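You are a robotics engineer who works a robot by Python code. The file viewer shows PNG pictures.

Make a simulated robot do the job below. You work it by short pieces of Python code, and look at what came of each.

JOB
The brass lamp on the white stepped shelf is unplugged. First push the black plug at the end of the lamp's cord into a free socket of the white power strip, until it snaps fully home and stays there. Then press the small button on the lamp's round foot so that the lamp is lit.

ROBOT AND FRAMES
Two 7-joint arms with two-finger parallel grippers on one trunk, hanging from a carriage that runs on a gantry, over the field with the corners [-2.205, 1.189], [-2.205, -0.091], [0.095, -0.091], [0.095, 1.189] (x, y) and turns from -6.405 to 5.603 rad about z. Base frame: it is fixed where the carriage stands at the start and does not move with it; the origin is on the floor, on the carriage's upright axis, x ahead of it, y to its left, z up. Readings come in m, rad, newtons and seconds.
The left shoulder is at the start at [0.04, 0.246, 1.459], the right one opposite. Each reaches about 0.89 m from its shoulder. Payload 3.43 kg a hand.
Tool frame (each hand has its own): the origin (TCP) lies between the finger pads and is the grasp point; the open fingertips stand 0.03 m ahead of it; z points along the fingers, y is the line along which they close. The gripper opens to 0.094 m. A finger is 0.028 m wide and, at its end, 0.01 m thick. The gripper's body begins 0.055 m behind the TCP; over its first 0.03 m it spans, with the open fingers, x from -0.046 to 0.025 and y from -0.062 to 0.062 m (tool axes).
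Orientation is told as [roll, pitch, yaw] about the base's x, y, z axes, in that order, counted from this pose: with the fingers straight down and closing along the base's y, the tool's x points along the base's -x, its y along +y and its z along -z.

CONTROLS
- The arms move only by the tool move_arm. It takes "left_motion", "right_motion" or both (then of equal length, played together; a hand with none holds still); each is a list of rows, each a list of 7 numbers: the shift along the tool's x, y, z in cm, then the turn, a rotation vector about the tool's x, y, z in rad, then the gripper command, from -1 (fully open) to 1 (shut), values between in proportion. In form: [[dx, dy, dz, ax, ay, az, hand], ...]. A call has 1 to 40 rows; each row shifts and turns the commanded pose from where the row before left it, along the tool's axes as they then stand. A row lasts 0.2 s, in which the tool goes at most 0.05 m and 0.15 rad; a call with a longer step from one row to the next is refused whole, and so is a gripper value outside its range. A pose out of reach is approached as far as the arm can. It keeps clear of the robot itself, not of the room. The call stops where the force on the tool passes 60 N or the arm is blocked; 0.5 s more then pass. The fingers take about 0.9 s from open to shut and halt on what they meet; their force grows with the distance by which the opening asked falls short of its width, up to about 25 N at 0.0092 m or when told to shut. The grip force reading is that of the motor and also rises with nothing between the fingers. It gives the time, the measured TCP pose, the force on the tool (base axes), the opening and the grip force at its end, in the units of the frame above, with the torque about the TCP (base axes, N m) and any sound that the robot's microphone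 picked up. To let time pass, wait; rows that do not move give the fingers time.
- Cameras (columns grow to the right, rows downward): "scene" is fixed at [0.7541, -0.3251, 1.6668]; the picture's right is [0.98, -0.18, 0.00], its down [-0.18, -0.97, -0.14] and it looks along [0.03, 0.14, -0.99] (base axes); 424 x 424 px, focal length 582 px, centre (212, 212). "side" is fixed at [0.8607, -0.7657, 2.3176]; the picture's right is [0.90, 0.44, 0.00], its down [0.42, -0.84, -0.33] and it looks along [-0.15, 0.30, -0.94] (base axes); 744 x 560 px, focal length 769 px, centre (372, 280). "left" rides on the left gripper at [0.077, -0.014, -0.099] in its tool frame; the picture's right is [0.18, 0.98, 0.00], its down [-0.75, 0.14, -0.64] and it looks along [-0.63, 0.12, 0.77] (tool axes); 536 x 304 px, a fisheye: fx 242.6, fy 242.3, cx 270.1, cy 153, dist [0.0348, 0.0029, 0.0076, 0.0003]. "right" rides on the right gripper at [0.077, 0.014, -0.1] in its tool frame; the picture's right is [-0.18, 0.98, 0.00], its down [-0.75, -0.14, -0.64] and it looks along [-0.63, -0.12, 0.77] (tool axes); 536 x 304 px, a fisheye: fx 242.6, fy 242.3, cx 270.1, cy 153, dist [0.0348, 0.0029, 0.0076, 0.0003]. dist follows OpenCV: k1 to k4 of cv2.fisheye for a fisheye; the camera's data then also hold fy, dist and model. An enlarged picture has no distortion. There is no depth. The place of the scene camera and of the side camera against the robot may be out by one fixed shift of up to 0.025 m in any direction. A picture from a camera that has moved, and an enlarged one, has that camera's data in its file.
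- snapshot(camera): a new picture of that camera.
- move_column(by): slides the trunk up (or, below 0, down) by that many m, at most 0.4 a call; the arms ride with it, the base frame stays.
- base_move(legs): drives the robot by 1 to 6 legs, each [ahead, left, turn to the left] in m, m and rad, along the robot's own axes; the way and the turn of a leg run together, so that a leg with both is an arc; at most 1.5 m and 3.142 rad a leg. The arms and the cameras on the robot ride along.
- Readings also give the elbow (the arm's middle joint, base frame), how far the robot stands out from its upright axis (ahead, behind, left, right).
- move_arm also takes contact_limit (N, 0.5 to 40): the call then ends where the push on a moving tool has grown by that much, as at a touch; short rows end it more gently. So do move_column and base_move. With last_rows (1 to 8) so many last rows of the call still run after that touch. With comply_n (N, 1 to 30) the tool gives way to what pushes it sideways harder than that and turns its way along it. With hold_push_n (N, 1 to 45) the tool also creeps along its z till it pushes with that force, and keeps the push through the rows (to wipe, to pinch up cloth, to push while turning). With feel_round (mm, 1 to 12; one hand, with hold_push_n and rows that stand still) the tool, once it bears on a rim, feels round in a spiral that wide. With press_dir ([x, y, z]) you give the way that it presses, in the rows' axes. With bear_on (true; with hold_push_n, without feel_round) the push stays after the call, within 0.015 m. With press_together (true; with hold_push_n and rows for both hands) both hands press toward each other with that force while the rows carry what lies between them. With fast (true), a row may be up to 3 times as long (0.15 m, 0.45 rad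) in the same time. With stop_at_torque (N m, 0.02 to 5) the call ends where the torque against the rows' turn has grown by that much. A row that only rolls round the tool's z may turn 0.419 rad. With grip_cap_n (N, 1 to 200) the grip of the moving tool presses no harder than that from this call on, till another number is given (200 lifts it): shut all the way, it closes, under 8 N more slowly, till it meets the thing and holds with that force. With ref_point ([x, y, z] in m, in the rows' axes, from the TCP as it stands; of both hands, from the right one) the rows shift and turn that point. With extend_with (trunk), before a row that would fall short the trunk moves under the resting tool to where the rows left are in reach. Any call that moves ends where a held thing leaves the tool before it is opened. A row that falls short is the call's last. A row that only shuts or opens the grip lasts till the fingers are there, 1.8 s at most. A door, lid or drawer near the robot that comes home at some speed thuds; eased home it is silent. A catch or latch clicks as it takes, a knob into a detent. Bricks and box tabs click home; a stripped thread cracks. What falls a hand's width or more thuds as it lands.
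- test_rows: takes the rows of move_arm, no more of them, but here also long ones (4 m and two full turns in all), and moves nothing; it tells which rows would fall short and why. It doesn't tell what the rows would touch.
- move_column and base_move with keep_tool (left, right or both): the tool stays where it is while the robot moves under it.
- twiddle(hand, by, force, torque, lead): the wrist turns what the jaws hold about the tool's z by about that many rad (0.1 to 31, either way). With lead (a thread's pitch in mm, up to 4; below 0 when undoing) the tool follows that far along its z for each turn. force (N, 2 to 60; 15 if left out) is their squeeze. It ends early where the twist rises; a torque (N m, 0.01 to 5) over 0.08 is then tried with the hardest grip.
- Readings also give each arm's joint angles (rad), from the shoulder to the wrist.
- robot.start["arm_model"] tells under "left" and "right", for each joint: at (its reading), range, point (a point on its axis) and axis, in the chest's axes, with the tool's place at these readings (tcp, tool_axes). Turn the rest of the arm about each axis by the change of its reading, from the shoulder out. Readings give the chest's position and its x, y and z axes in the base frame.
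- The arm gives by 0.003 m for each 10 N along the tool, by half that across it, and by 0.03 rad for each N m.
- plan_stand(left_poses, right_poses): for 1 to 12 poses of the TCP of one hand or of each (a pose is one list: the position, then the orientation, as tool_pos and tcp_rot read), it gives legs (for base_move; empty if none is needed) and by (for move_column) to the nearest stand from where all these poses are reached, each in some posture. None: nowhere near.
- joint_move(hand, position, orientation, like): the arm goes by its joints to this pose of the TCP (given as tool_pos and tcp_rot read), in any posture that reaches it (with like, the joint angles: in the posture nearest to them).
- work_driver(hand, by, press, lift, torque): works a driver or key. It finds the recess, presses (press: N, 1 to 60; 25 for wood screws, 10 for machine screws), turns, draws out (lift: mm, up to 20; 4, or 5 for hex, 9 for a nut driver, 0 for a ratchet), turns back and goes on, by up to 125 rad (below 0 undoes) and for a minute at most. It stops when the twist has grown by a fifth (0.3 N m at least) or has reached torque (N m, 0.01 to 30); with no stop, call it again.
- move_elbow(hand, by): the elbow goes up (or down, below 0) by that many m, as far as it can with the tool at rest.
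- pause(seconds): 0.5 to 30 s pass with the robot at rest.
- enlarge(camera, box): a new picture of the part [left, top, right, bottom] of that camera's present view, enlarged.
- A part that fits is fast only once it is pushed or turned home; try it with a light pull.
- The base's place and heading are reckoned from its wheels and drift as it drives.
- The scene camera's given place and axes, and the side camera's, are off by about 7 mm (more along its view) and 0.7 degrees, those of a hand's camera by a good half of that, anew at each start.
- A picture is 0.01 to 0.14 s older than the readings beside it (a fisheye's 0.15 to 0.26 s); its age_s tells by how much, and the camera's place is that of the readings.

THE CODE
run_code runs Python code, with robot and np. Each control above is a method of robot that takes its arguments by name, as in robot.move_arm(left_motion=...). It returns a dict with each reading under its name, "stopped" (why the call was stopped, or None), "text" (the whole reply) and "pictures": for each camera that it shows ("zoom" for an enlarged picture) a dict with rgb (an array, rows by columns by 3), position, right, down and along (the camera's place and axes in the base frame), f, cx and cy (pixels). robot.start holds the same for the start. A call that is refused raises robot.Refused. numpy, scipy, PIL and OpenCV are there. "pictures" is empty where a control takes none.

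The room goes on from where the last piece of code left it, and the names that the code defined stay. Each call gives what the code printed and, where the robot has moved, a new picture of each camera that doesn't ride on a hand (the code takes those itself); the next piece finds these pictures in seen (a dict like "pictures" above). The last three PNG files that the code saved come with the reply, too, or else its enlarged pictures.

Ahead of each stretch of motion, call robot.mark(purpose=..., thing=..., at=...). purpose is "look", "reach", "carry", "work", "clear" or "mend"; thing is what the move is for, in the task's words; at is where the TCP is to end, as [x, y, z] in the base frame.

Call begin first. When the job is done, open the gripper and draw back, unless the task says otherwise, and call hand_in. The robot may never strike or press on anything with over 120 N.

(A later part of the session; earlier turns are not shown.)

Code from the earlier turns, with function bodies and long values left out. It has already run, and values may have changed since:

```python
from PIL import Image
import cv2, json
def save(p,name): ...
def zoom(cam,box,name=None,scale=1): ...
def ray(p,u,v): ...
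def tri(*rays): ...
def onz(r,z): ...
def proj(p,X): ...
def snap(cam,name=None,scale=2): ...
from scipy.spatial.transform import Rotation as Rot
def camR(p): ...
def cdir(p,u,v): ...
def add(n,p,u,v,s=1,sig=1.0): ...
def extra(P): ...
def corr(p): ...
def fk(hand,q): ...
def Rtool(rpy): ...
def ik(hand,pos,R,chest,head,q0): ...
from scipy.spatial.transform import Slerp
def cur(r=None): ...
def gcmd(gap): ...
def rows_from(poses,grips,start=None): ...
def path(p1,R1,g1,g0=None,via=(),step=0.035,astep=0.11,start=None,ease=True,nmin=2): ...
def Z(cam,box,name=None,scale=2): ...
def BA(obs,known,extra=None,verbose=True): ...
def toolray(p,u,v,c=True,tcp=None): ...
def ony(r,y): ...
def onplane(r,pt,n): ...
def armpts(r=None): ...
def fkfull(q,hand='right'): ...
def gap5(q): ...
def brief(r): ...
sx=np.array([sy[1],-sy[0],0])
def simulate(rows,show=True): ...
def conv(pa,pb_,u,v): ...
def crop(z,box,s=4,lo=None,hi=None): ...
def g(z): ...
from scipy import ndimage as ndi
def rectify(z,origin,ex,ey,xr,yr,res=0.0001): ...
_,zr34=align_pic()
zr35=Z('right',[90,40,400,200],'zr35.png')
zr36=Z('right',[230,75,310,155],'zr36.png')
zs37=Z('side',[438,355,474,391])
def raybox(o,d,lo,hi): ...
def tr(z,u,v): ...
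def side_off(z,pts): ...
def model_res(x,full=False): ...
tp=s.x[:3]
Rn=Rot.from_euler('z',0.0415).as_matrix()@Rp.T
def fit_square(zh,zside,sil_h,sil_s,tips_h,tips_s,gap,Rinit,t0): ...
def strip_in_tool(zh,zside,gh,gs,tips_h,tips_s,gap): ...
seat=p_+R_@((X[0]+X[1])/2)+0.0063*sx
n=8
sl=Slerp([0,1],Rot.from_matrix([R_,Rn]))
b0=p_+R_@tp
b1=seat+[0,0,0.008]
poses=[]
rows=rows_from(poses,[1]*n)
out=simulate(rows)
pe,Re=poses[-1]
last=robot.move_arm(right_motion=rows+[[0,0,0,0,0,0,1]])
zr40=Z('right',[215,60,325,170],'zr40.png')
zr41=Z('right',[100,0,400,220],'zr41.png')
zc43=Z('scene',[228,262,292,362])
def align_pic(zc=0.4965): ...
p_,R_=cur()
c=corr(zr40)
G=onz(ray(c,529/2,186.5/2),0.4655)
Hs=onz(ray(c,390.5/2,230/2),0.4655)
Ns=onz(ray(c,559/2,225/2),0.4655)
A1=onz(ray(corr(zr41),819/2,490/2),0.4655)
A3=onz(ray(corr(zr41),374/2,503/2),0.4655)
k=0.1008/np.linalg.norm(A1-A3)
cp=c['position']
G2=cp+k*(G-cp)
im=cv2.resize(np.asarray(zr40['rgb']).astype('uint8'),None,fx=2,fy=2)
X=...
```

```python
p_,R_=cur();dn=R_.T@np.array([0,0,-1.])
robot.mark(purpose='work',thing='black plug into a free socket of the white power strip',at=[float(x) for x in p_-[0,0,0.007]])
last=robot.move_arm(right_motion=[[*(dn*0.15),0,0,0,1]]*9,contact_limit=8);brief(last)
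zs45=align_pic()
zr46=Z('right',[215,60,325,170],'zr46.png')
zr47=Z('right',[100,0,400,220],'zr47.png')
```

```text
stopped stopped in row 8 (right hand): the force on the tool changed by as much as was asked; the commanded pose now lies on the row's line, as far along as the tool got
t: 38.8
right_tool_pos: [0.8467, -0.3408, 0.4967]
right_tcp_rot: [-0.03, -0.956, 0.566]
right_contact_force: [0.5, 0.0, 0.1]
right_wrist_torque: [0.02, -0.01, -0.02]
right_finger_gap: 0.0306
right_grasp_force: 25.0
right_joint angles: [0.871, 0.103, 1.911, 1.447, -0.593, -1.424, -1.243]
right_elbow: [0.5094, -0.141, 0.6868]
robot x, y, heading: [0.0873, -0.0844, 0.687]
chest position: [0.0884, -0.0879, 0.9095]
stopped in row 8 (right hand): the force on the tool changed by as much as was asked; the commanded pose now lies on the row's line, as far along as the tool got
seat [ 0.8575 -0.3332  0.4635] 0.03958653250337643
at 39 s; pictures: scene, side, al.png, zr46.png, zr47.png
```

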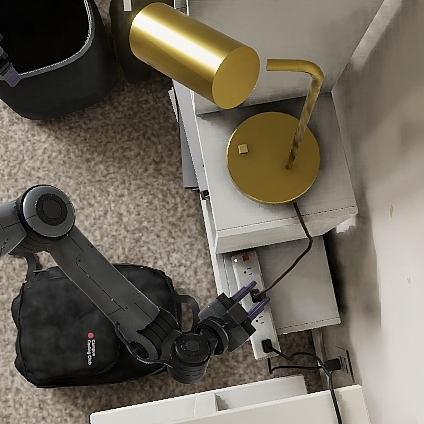

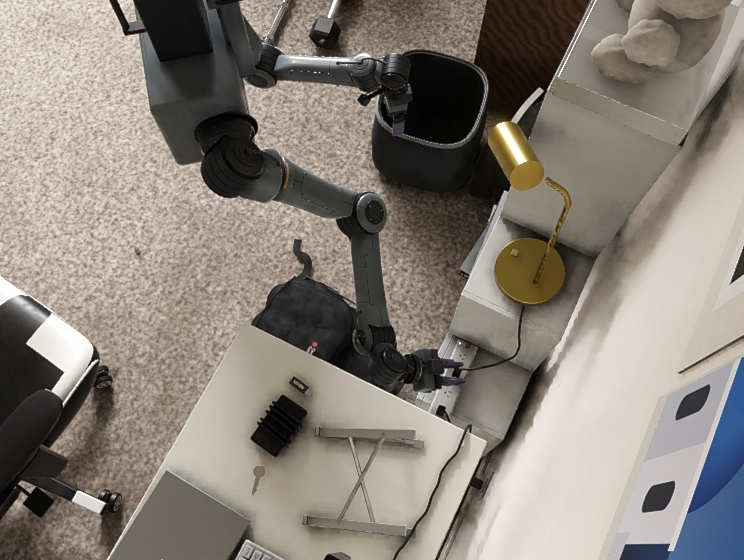

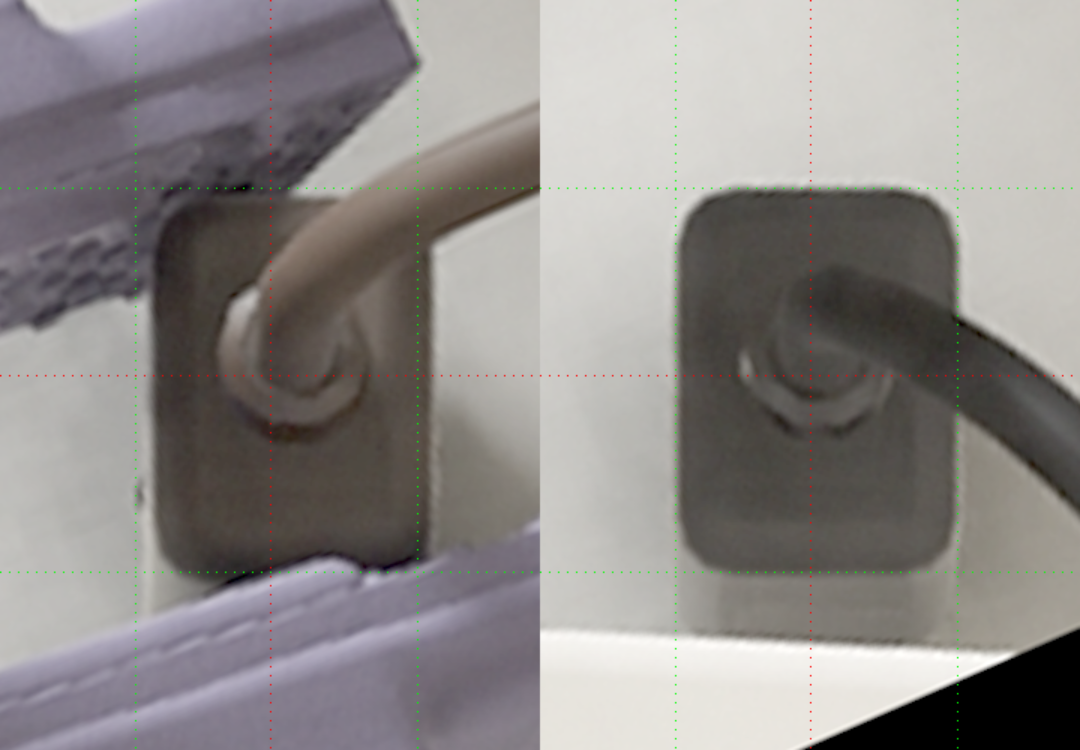

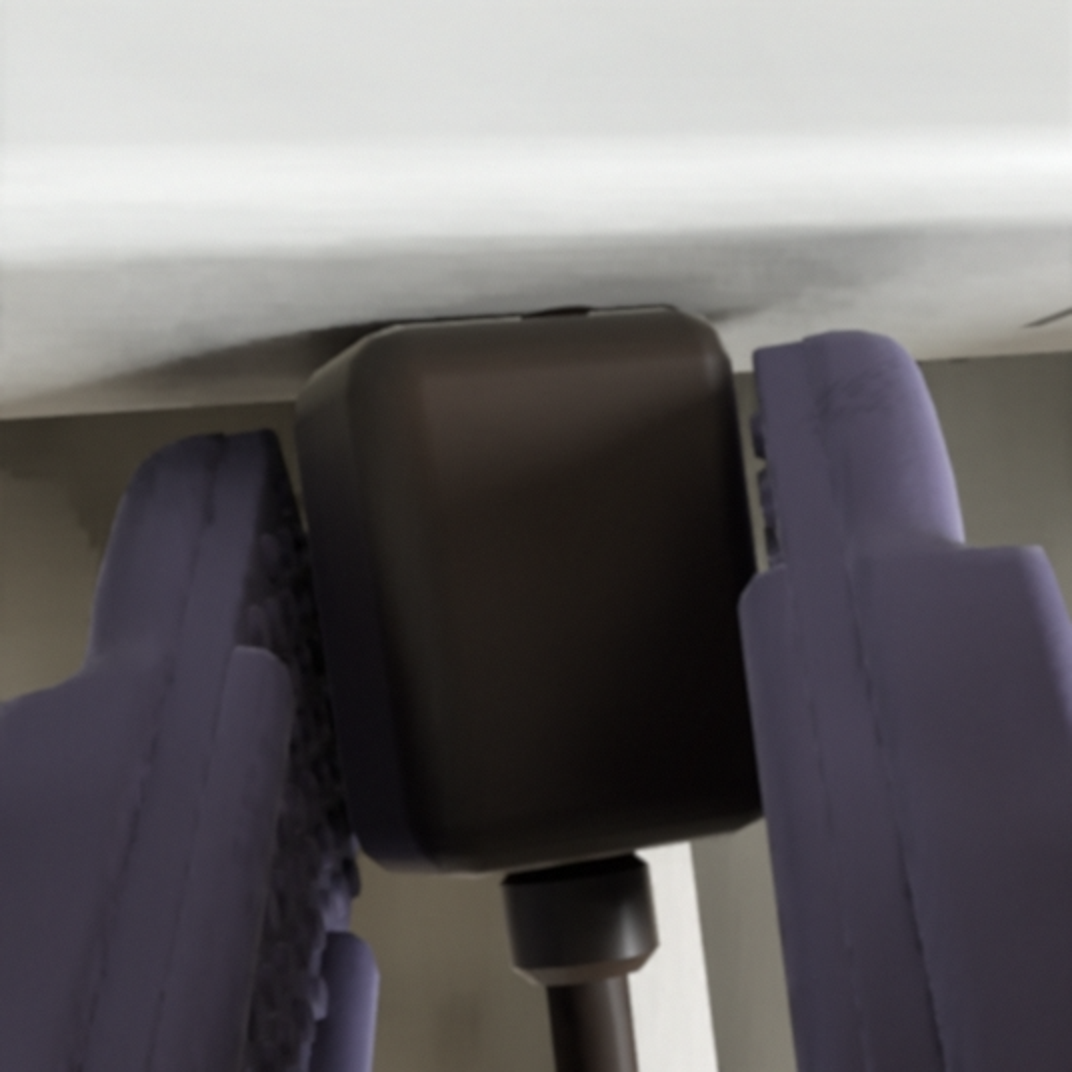

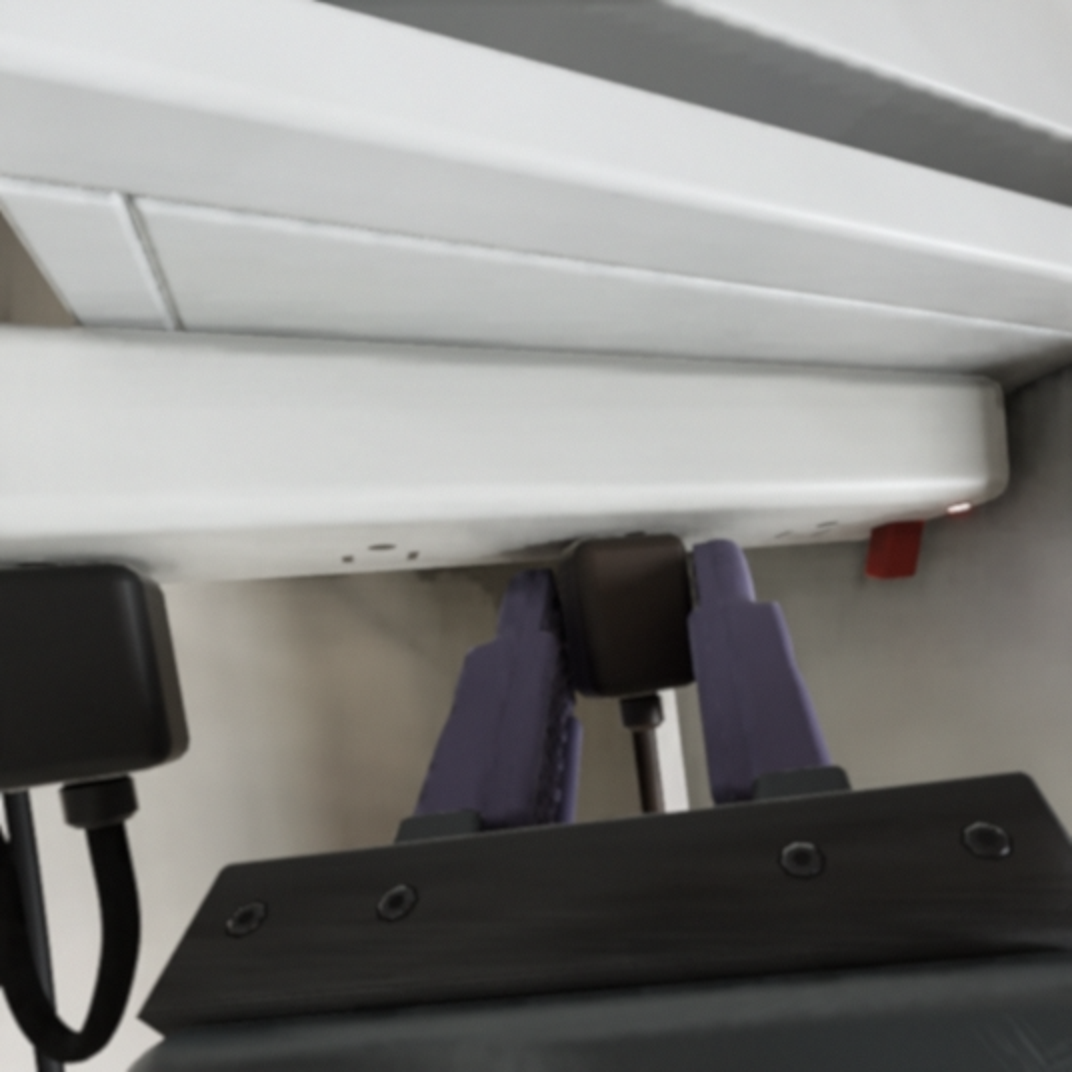

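```python
p_,R_=cur();sh=R_.T@np.array([-0.0009,0.0006,0])*100
pw=np.array([-0.16,0.06,-1.]);pw/=np.linalg.norm(pw);pd=R_.T@pw
robot.mark(purpose='work',thing='black plug into a free socket of the white power strip',at=[float(x) for x in p_+[-0.001,0.0006,-0.0005]])
last=robot.move_arm(right_motion=[[*sh,0,0,0,1]]+[[0,0,0,0,0,0,1]]*6,hold_push_n=28,press_dir=[float(x) for x in pd]);brief(last)
zs48=align_pic()
zr49=Z('right',[215,60,325,170],'zr49.png')
zr50=Z('right',[100,0,400,220],'zr50.png')
```

```text
stopped None
t: 40.4
right_tool_pos: [0.8476, -0.3414, 0.4954]
right_tcp_rot: [-0.028, -0.968, 0.568]
right_contact_force: [-3.6, 1.9, 27.5]
right_mean force: [-5.23, 2.14, 26.68]
right_wrist_torque: [0.42, -0.1, 0.04]
right_finger_gap: 0.0306
right_grasp_force: 25.5
right_joint angles: [0.881, 0.108, 1.939, 1.445, -0.611, -1.429, -1.253]
right_elbow: [0.5111, -0.1421, 0.6882]
robot x, y, heading: [0.0873, -0.0844, 0.687]
chest position: [0.0903, -0.0883, 0.9097]
seat [ 0.8575 -0.3332  0.4635] 0.039297911953236564
at 40 s; pictures: scene, side, al.png, zr49.png, zr50.png
```

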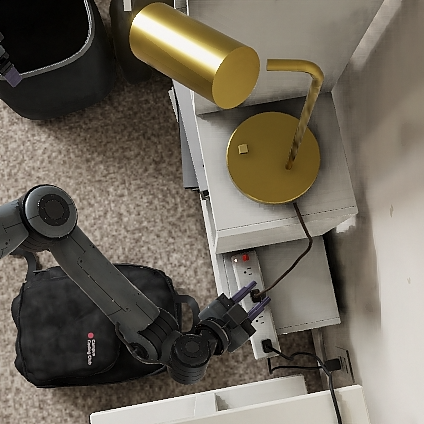

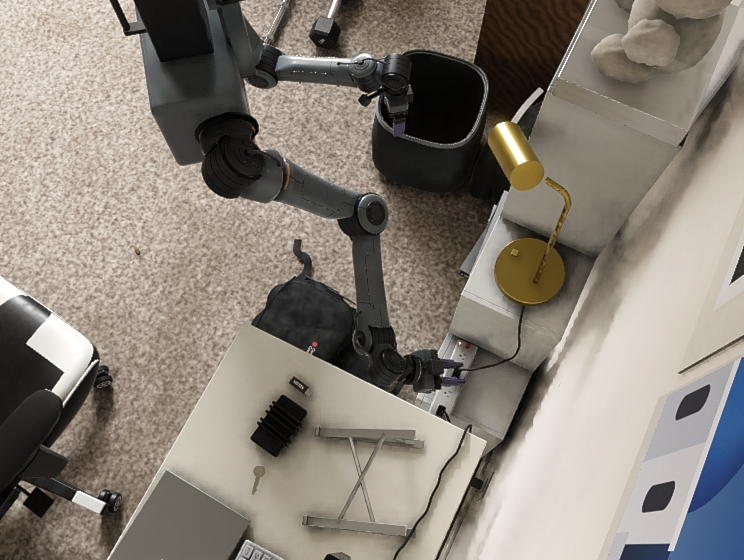

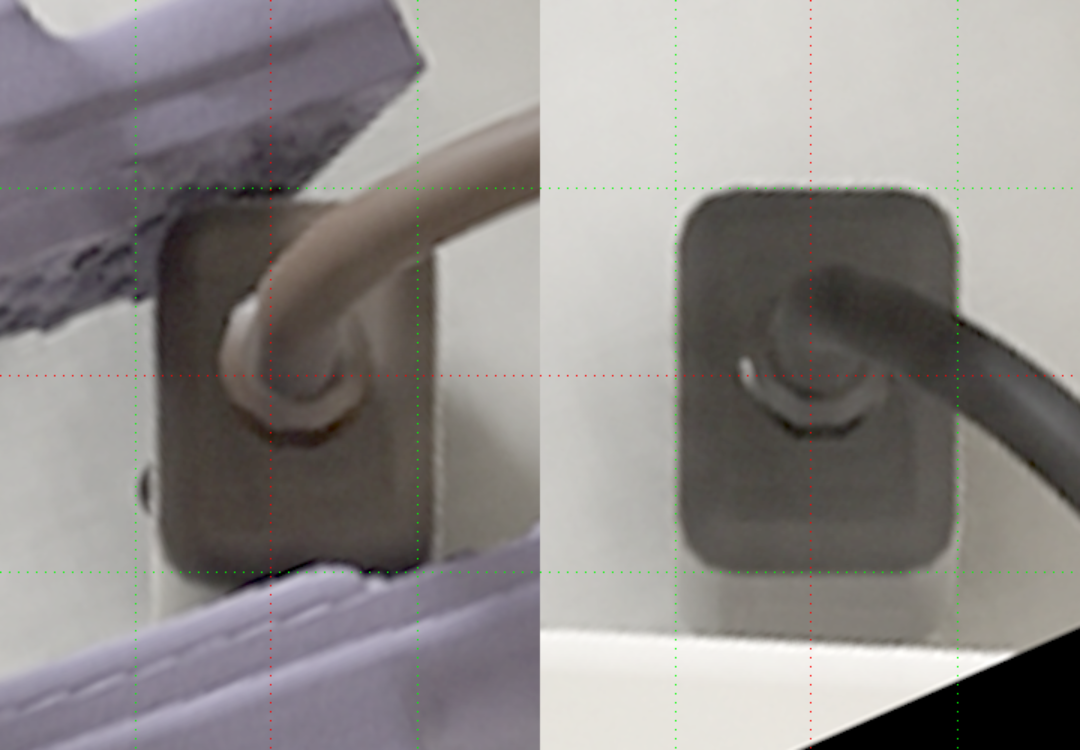

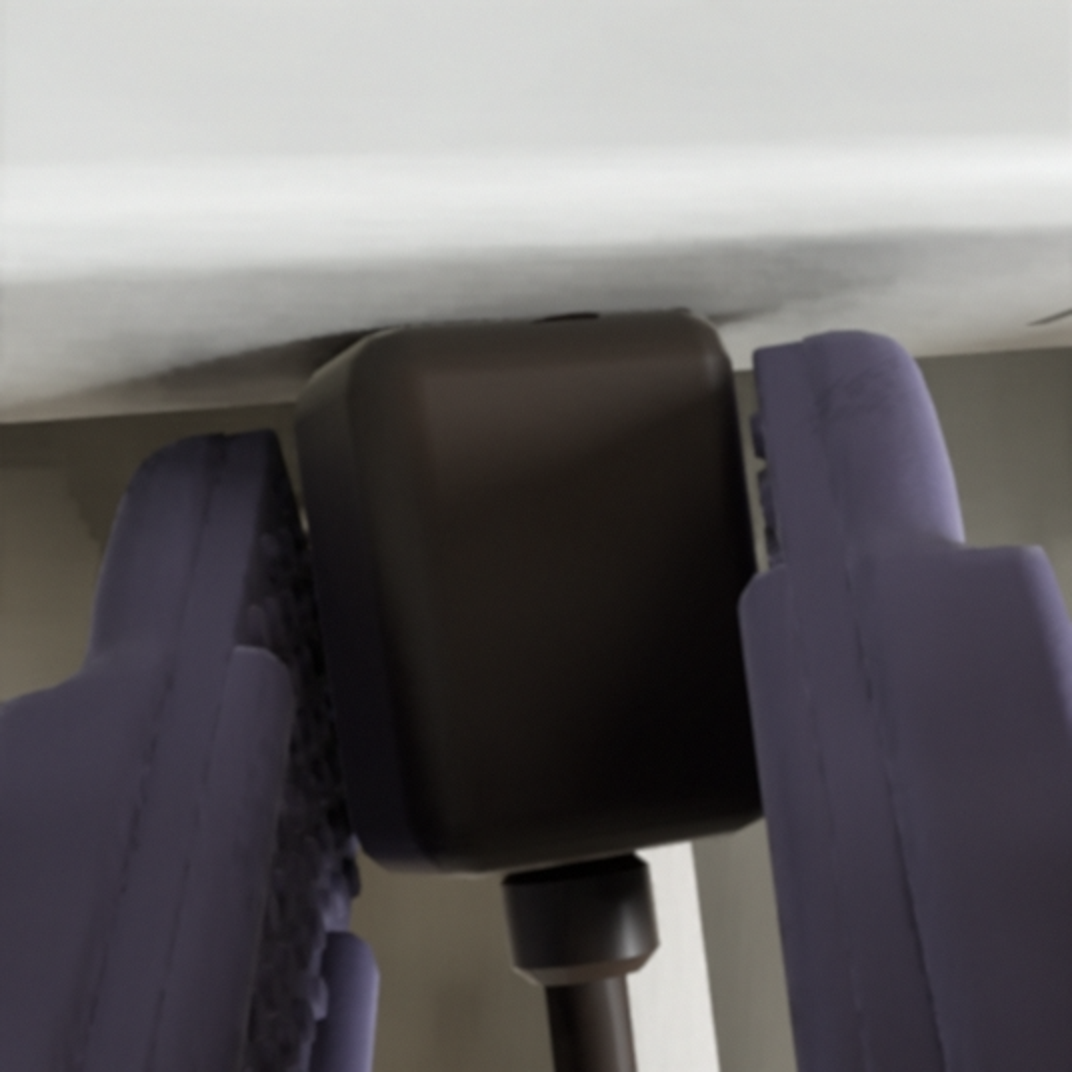

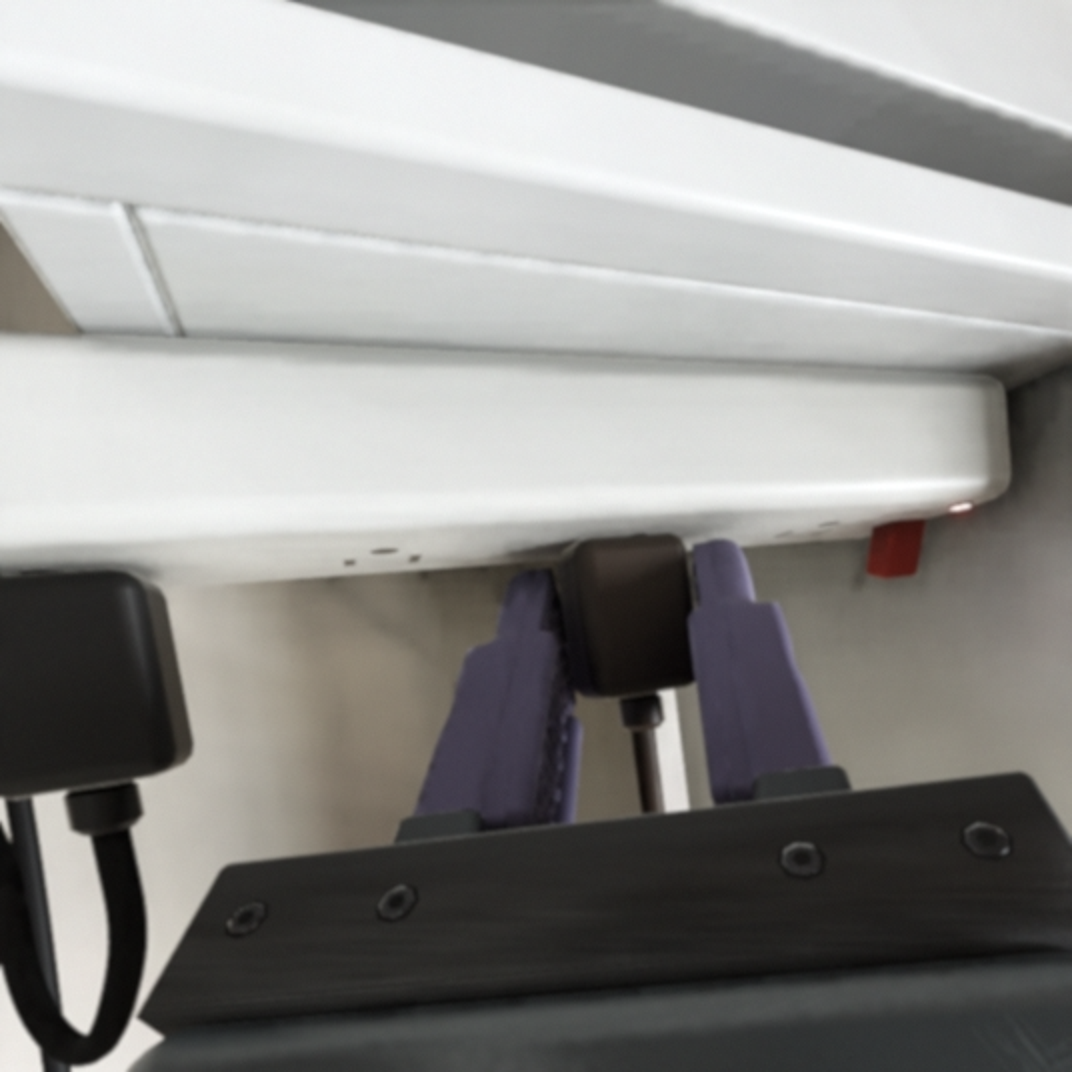

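```python
robot.mark(purpose='work',thing='black plug (light pull to check that it holds)',at=[0.846,-0.340,0.499])
last=robot.move_arm(right_motion=[[*(-pd*0.55),0,0,0,1]]*2+[[*(-pd*0.23),0,0,0,1]]*2+[[0,0,0,0,0,0,1]]*3);brief(last)
zs51=align_pic()
zr52=Z('right',[215,60,325,170],'zr52.png')
zr53=Z('right',[100,0,400,220],'zr53.png')
```

```text
stopped None
t: 41.9
right_tool_pos: [0.8457, -0.34, 0.5005]
right_tcp_rot: [-0.03, -0.954, 0.566]
right_contact_force: [-0.2, -0.9, -1.3]
right_mean force: [-0.17, -0.21, -0.89]
right_wrist_torque: [-0.03, 0.03, -0.03]
right_finger_gap: 0.0306
right_grasp_force: 25.1
right_joint angles: [0.874, 0.101, 1.901, 1.457, -0.593, -1.431, -1.232]
right_elbow: [0.5092, -0.1434, 0.6861]
robot x, y, heading: [0.0872, -0.0844, 0.687]
chest position: [0.088, -0.0882, 0.9085]
seat [ 0.8575 -0.3332  0.4635] 0.039318065516784004
at 42 s; pictures: scene, side, al.png, zr52.png, zr53.png
```

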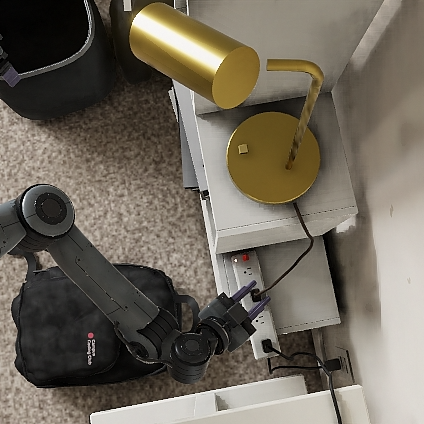

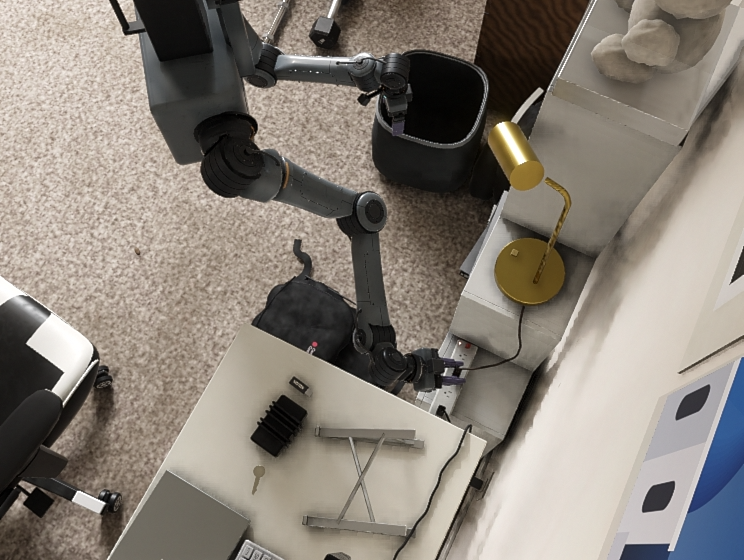

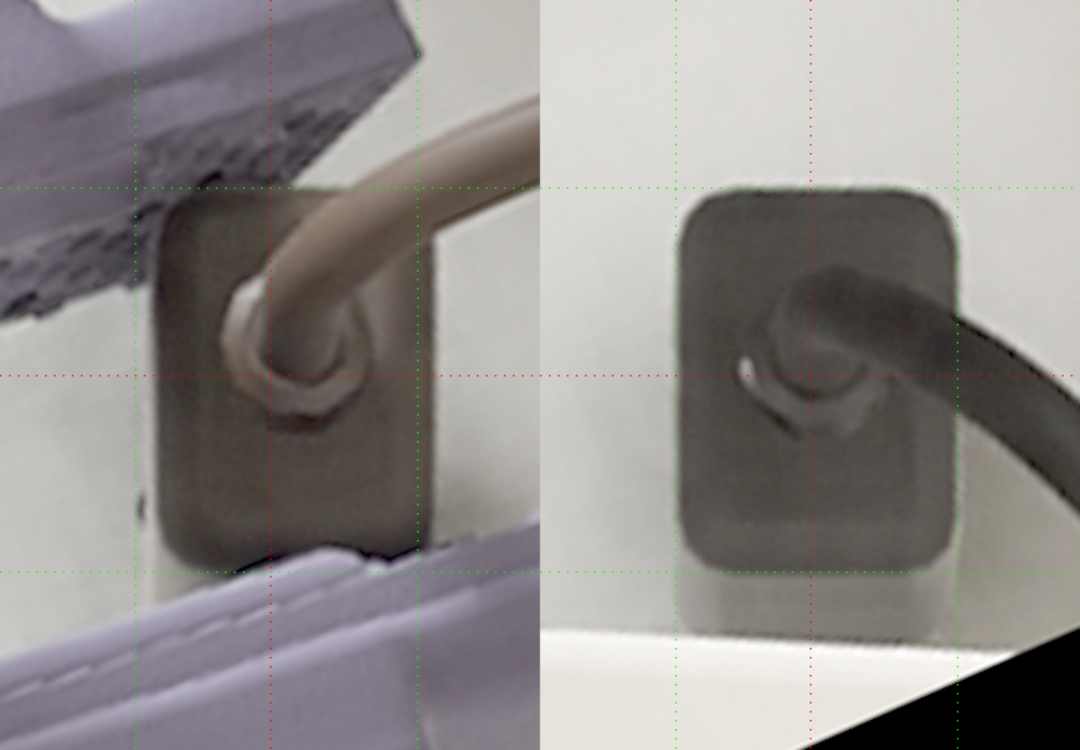

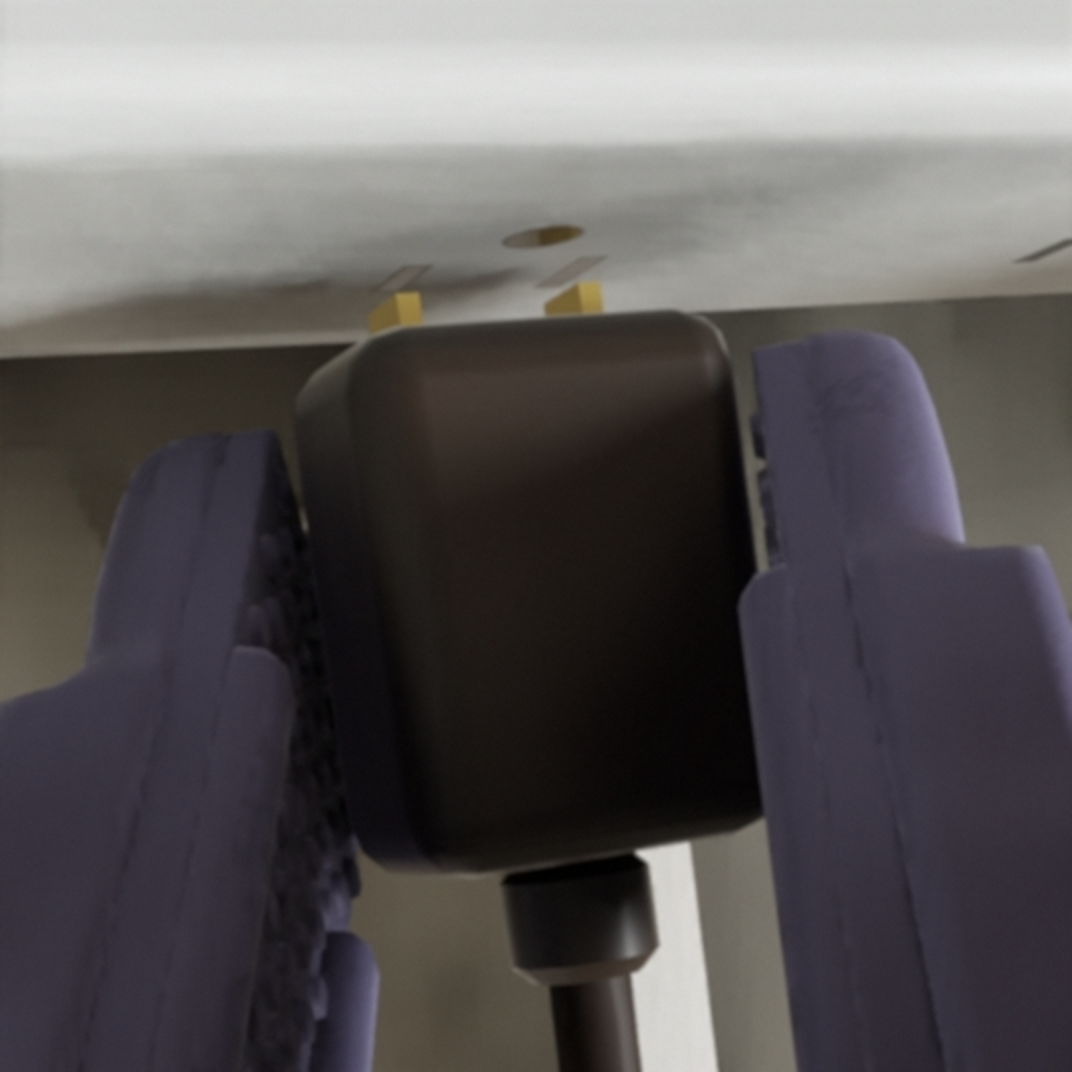

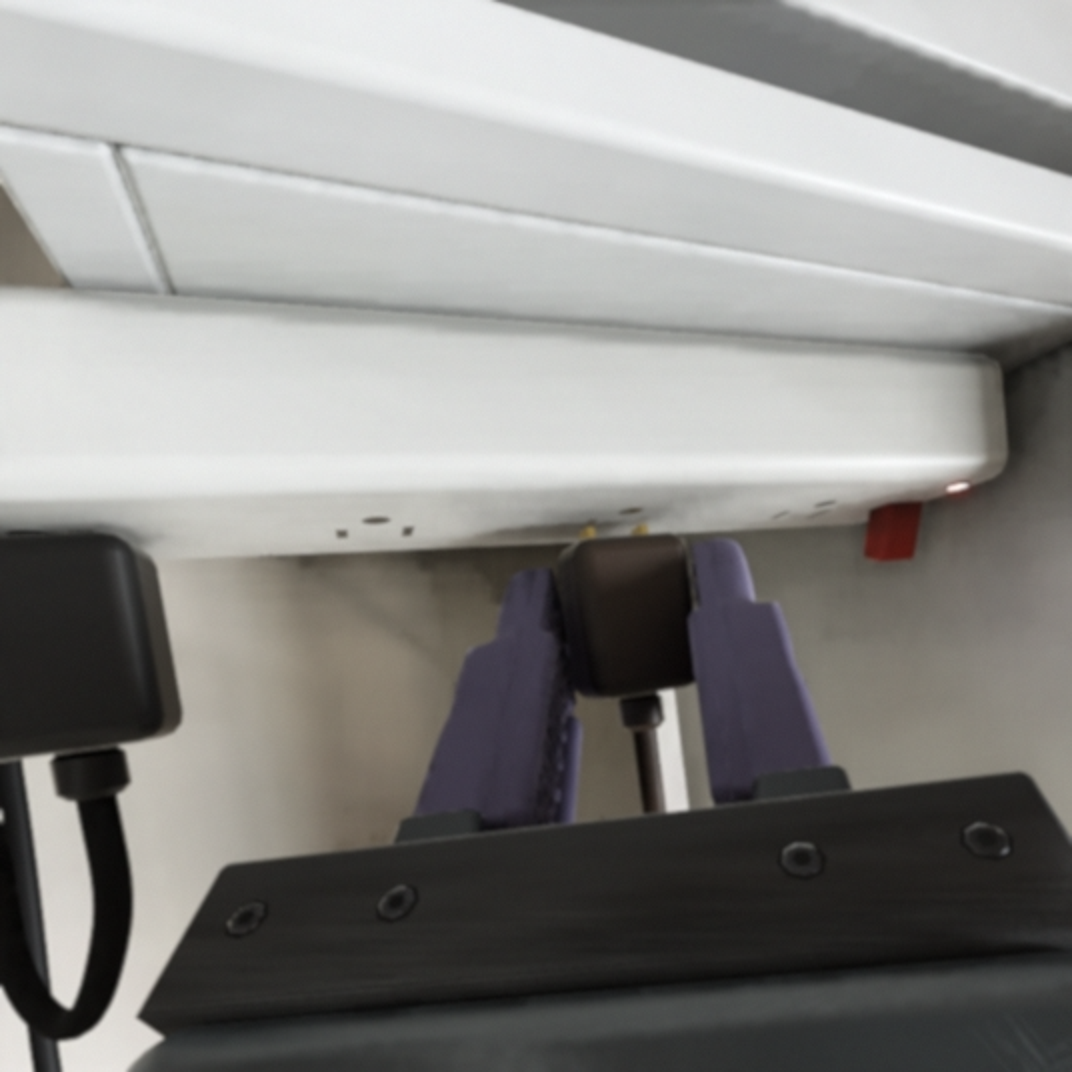

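```python
p_,R_=cur()
zs_=[0.008,0.021,0.030,0.032,0.024,0.012,0.005,0.002,0.002]
poses=[(p_+[-0.0015*min(1,(i+1)/4),0,z],R_) for i,z in enumerate(zs_)]
rows=rows_from(poses,[1]*len(poses))
robot.mark(purpose='mend',thing='black plug (lift it clear and line it up again)',at=[float(x) for x in poses[-1][0]])
last=robot.move_arm(right_motion=rows);brief(last)
zs54=align_pic(0.496)
zr55=Z('right',[215,60,325,170],'zr55.png')
```

```text
stopped None
t: 43.9
right_tool_pos: [0.8458, -0.342, 0.503]
right_tcp_rot: [-0.03, -0.954, 0.566]
right_contact_force: [-0.6, 0.0, -0.8]
right_wrist_torque: [-0.03, 0.07, -0.01]
right_finger_gap: 0.0306
right_grasp_force: 25.0
right_joint angles: [0.88, 0.099, 1.906, 1.47, -0.604, -1.44, -1.227]
right_elbow: [0.5087, -0.1436, 0.6889]
robot x, y, heading: [0.0873, -0.0844, 0.687]
chest position: [0.0882, -0.0884, 0.9085]
seat [ 0.8575 -0.3332  0.4635] 0.0392707165131855
at 44 s; pictures: scene, side, al.png, zr55.png
```

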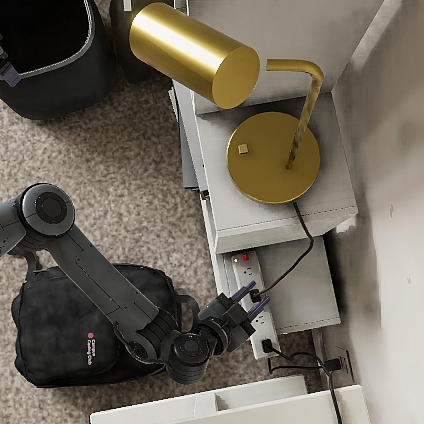

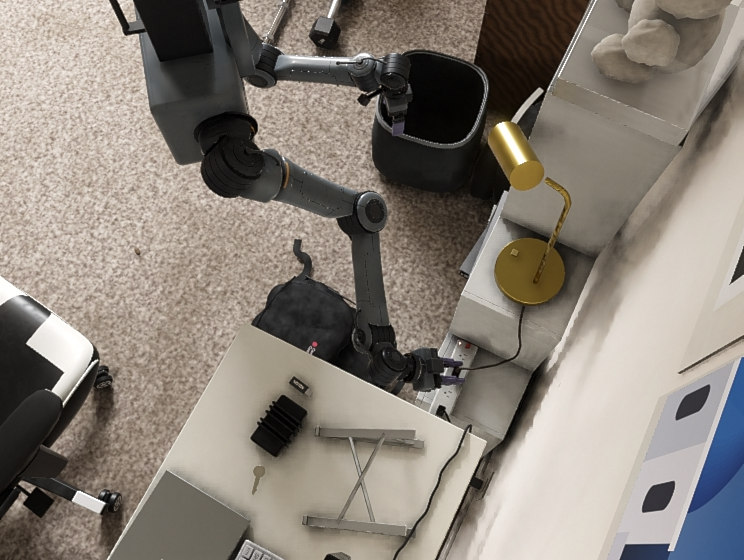

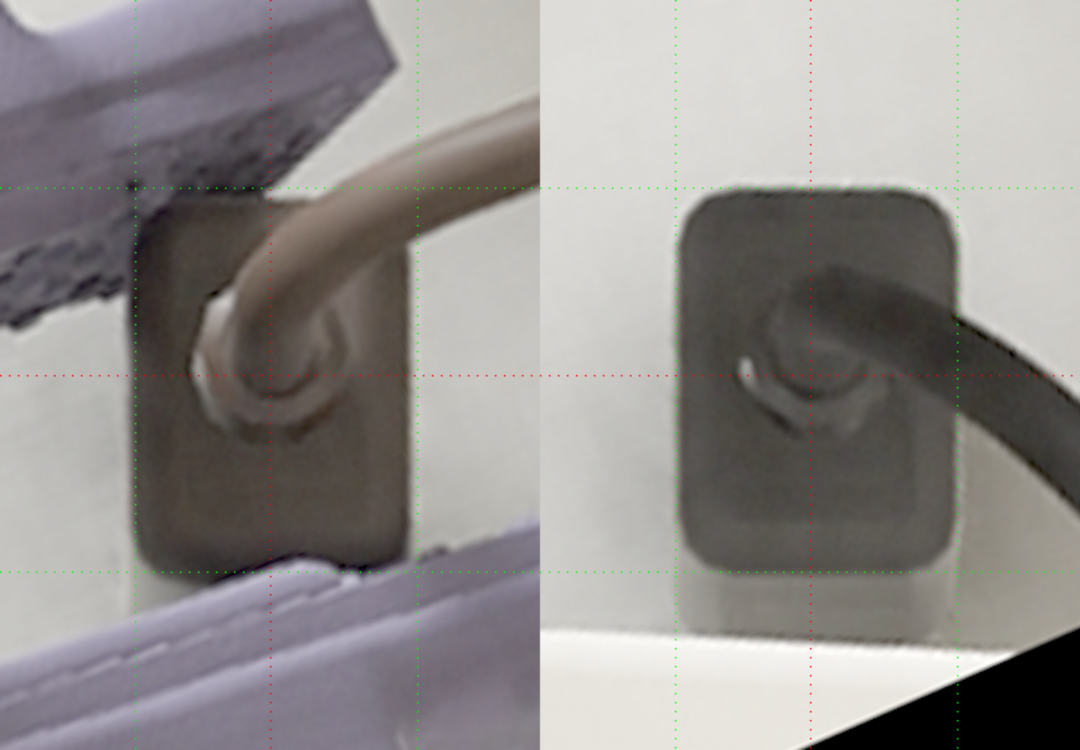

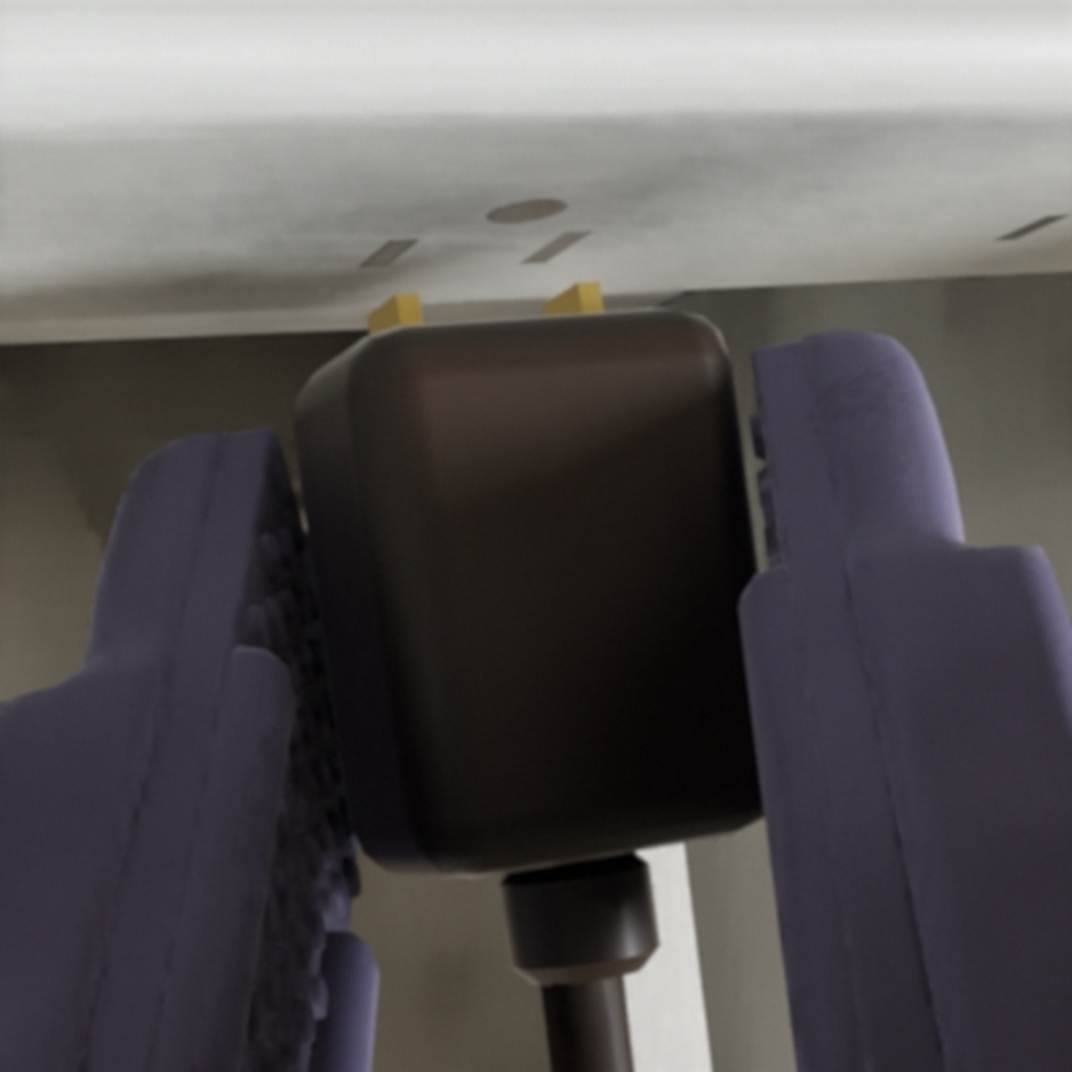

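```python
def offs():
    z=Z('side',[425,350,485,420]);im0=g(z)
    def cen(u,v,r=14):
        for _ in range(2):
            u0,v0=int(u),int(v);w=np.clip(90-im0[v0-r:v0+r,u0-r:u0+r],0,None);yy,xx=np.mgrid[v0-r:v0+r,u0-r:u0+r]
            u,v=(w*xx).sum()/w.sum()+.5,(w*yy).sum()/w.sum()+.5
        return u,v
    A3=onz(ray(corr(z),*cen(293,340)),0.4635);A1=onz(ray(corr(z),*cen(415,45)),0.4635);ey=(A1-A3)/np.linalg.norm(A1-A3);ex=np.array([ey[1],-ey[0],0]);o=A3+0.0504*ey+0.006*ex
    im=cv2.cvtColor(rectify(z,o+[0,0,0.032+max(0,cur()[0][2]-0.496)],ex,ey,(-0.018,0.018),(-0.025,0.025)),cv2.COLOR_RGB2GRAY).astype(float)
    pr=np.diff(ndi.gaussian_filter1d(im[240:320].mean(0),2));l=np.argmin(pr[50:140])+50;r=np.argmax(pr[230:330])+230
    zh=Z('right',[215,60,325,170]);ih=g(zh);pr=np.diff(ndi.gaussian_filter1d(ih[140:230,5:40].mean(1),1));k=np.argmin(pr)
    return round(((l+r)/2-184)/10,2),int(k+140),o.round(4),zh
def log():
    dx,row,o,zh=offs();print(last['t'],last['right_tool_pos'],last.get('right_mean force'),last['right_wrist_torque'],'dx',dx,'edge',row,o,[l for l in last['text'].split('\n') if ':' not in l or 'sound' in l]);return zh
log()
p_,R_=cur();still=[0,0,0,0,0,0,1];pics=[]
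robot.mark(purpose='work',thing='black plug into a free socket of the white power strip',at=[0.846,-0.341,0.496])
last=robot.move_arm(right_motion=[[*(R_.T@[0.02,0.06,-0.35]),0,0,0,1],still,still]);pics.append(log())
for i in range(7):
    last=robot.move_arm(right_motion=[[*(R_.T@[-0.015,0.008,-0.13]),0,0,0,1],still,still]);pics.append(log())
    if last['right_contact_force'][2]>7: break
zs56=align_pic(0.496)
Image.fromarray(np.vstack([np.asarray(z['rgb']).astype('uint8')[110:240] for z in pics])).resize((1072,260*len(pics))).save('a.png')
```

```text
43.9 [0.8458, -0.342, 0.503] None [-0.03, 0.07, -0.01] dx -0.45 edge 170 [ 0.8575 -0.3332  0.4635] []
44.6 [0.8447, -0.3406, 0.5007] [0.17, -0.27, -0.86] [0.01, 0.04, -0.01] dx 0.25 edge 185 [ 0.8575 -0.3332  0.4635] []
45.3 [0.8454, -0.3404, 0.4978] [0.03, -0.2, -0.63] [0.02, 0.03, 0.01] dx 0.1 edge 201 [ 0.8575 -0.3332  0.4635] []
46.0 [0.8456, -0.3414, 0.4974] [0.13, -0.45, -0.09] [-0.03, 0.06, 0.01] dx 0.2 edge 208 [ 0.8575 -0.3332  0.4635] []
46.7 [0.8457, -0.3415, 0.4972] [-0.94, 0.08, 2.27] [0.09, 0.01, -0.03] dx 0.2 edge 209 [ 0.8575 -0.3332  0.4635] []
47.4 [0.8457, -0.3415, 0.4971] [-1.0, -0.23, 6.7] [0.12, -0.04, -0.01] dx 0.2 edge 209 [ 0.8575 -0.3332  0.4635] []
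seat [ 0.8575 -0.3332  0.4635] 0.039587587230362105
at 47 s; pictures: scene, side, al.png, a.png
```

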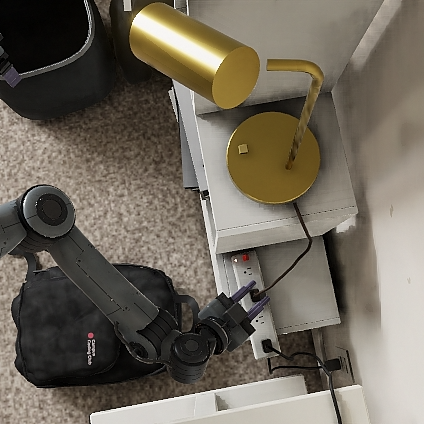

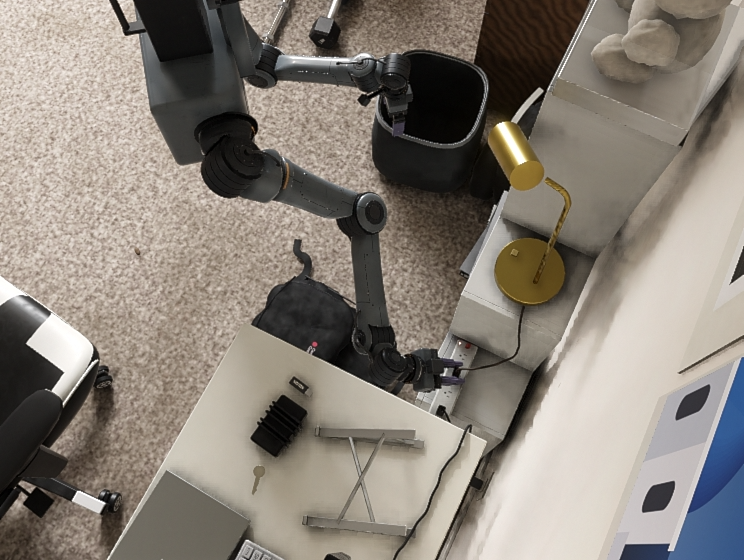

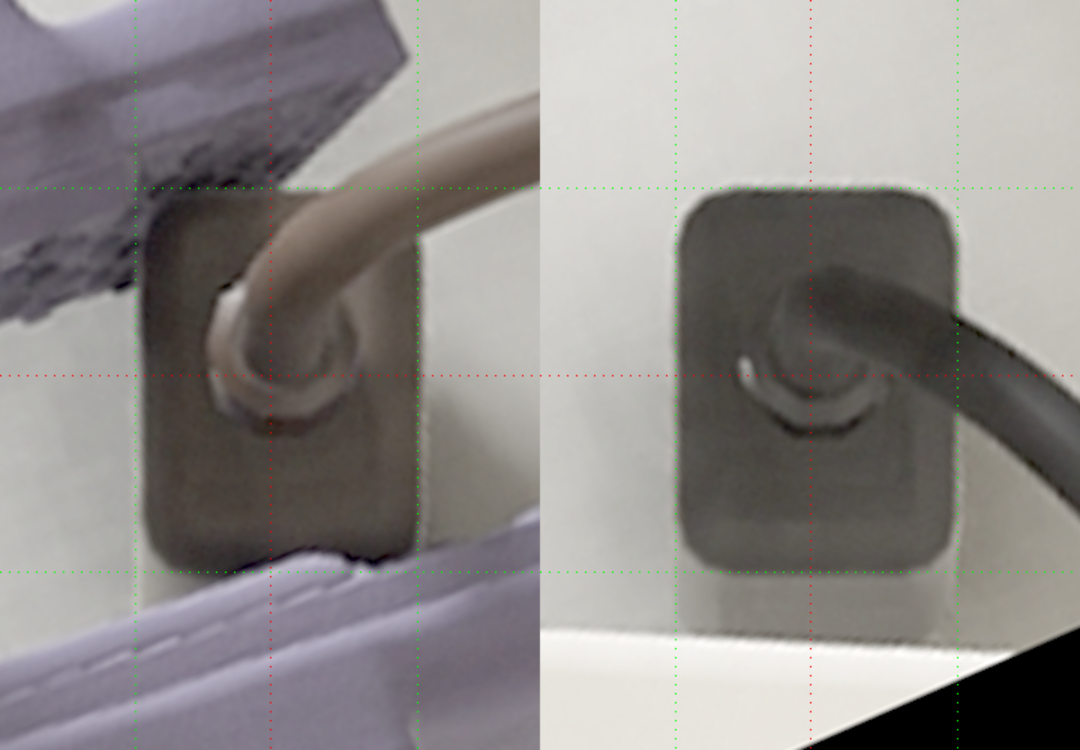

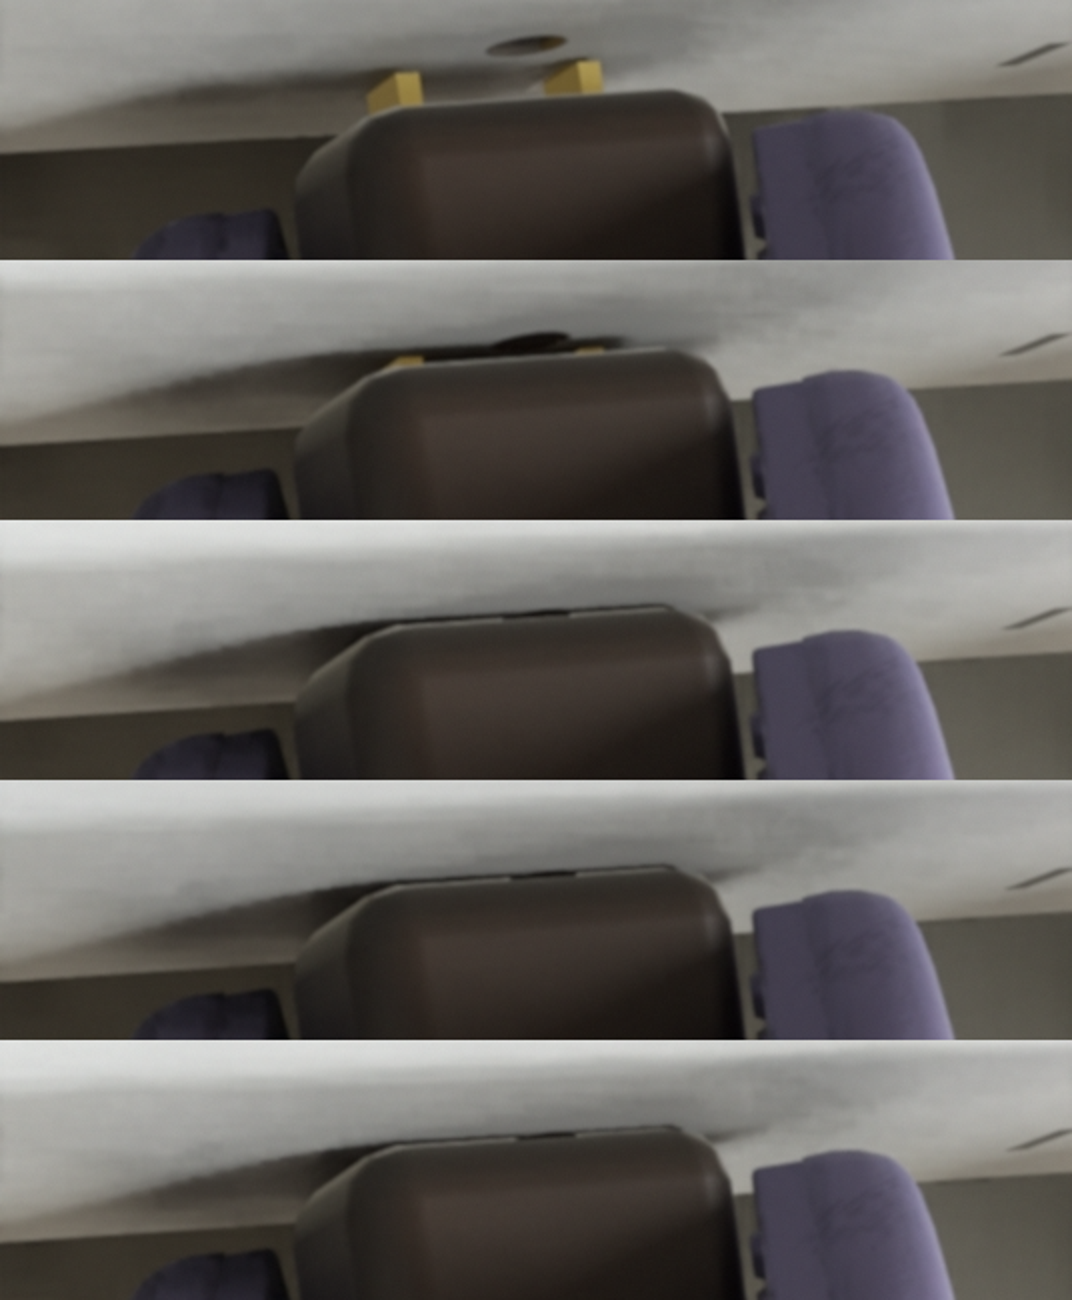

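```python
p_,R_=cur()
pw=np.array([-0.22,0.09,-1.]);pw/=np.linalg.norm(pw);pd=R_.T@pw
last=robot.move_arm(right_motion=[still]*8,hold_push_n=42,press_dir=[float(x) for x in pd]);brief(last)
zh=log()
zs57=align_pic(0.496)
zr58=Z('right',[215,60,325,170],'zr58.png')
```

```text
stopped None
t: 49.2
right_tool_pos: [0.8466, -0.3414, 0.4935]
right_tcp_rot: [-0.02, -0.978, 0.562]
right_contact_force: [-5.8, 4.0, 44.1]
right_mean force: [-5.93, 2.81, 36.14]
right_wrist_torque: [0.83, -0.1, 0.19]
right_finger_gap: 0.0306
right_grasp_force: 25.2
right_joint angles: [0.887, 0.113, 1.967, 1.436, -0.642, -1.433, -1.25]
right_elbow: [0.5146, -0.1442, 0.6906]
robot x, y, heading: [0.0872, -0.0844, 0.687]
chest position: [0.0927, -0.0887, 0.909]
49.2 [0.8466, -0.3414, 0.4935] [-5.93, 2.81, 36.14] [0.83, -0.1, 0.19] dx 0.4 edge 227 [ 0.8576 -0.3332  0.4635] []
seat [ 0.8576 -0.3332  0.4635] 0.03934087911530302
at 49 s; pictures: scene, side, al.png, zr58.png
```

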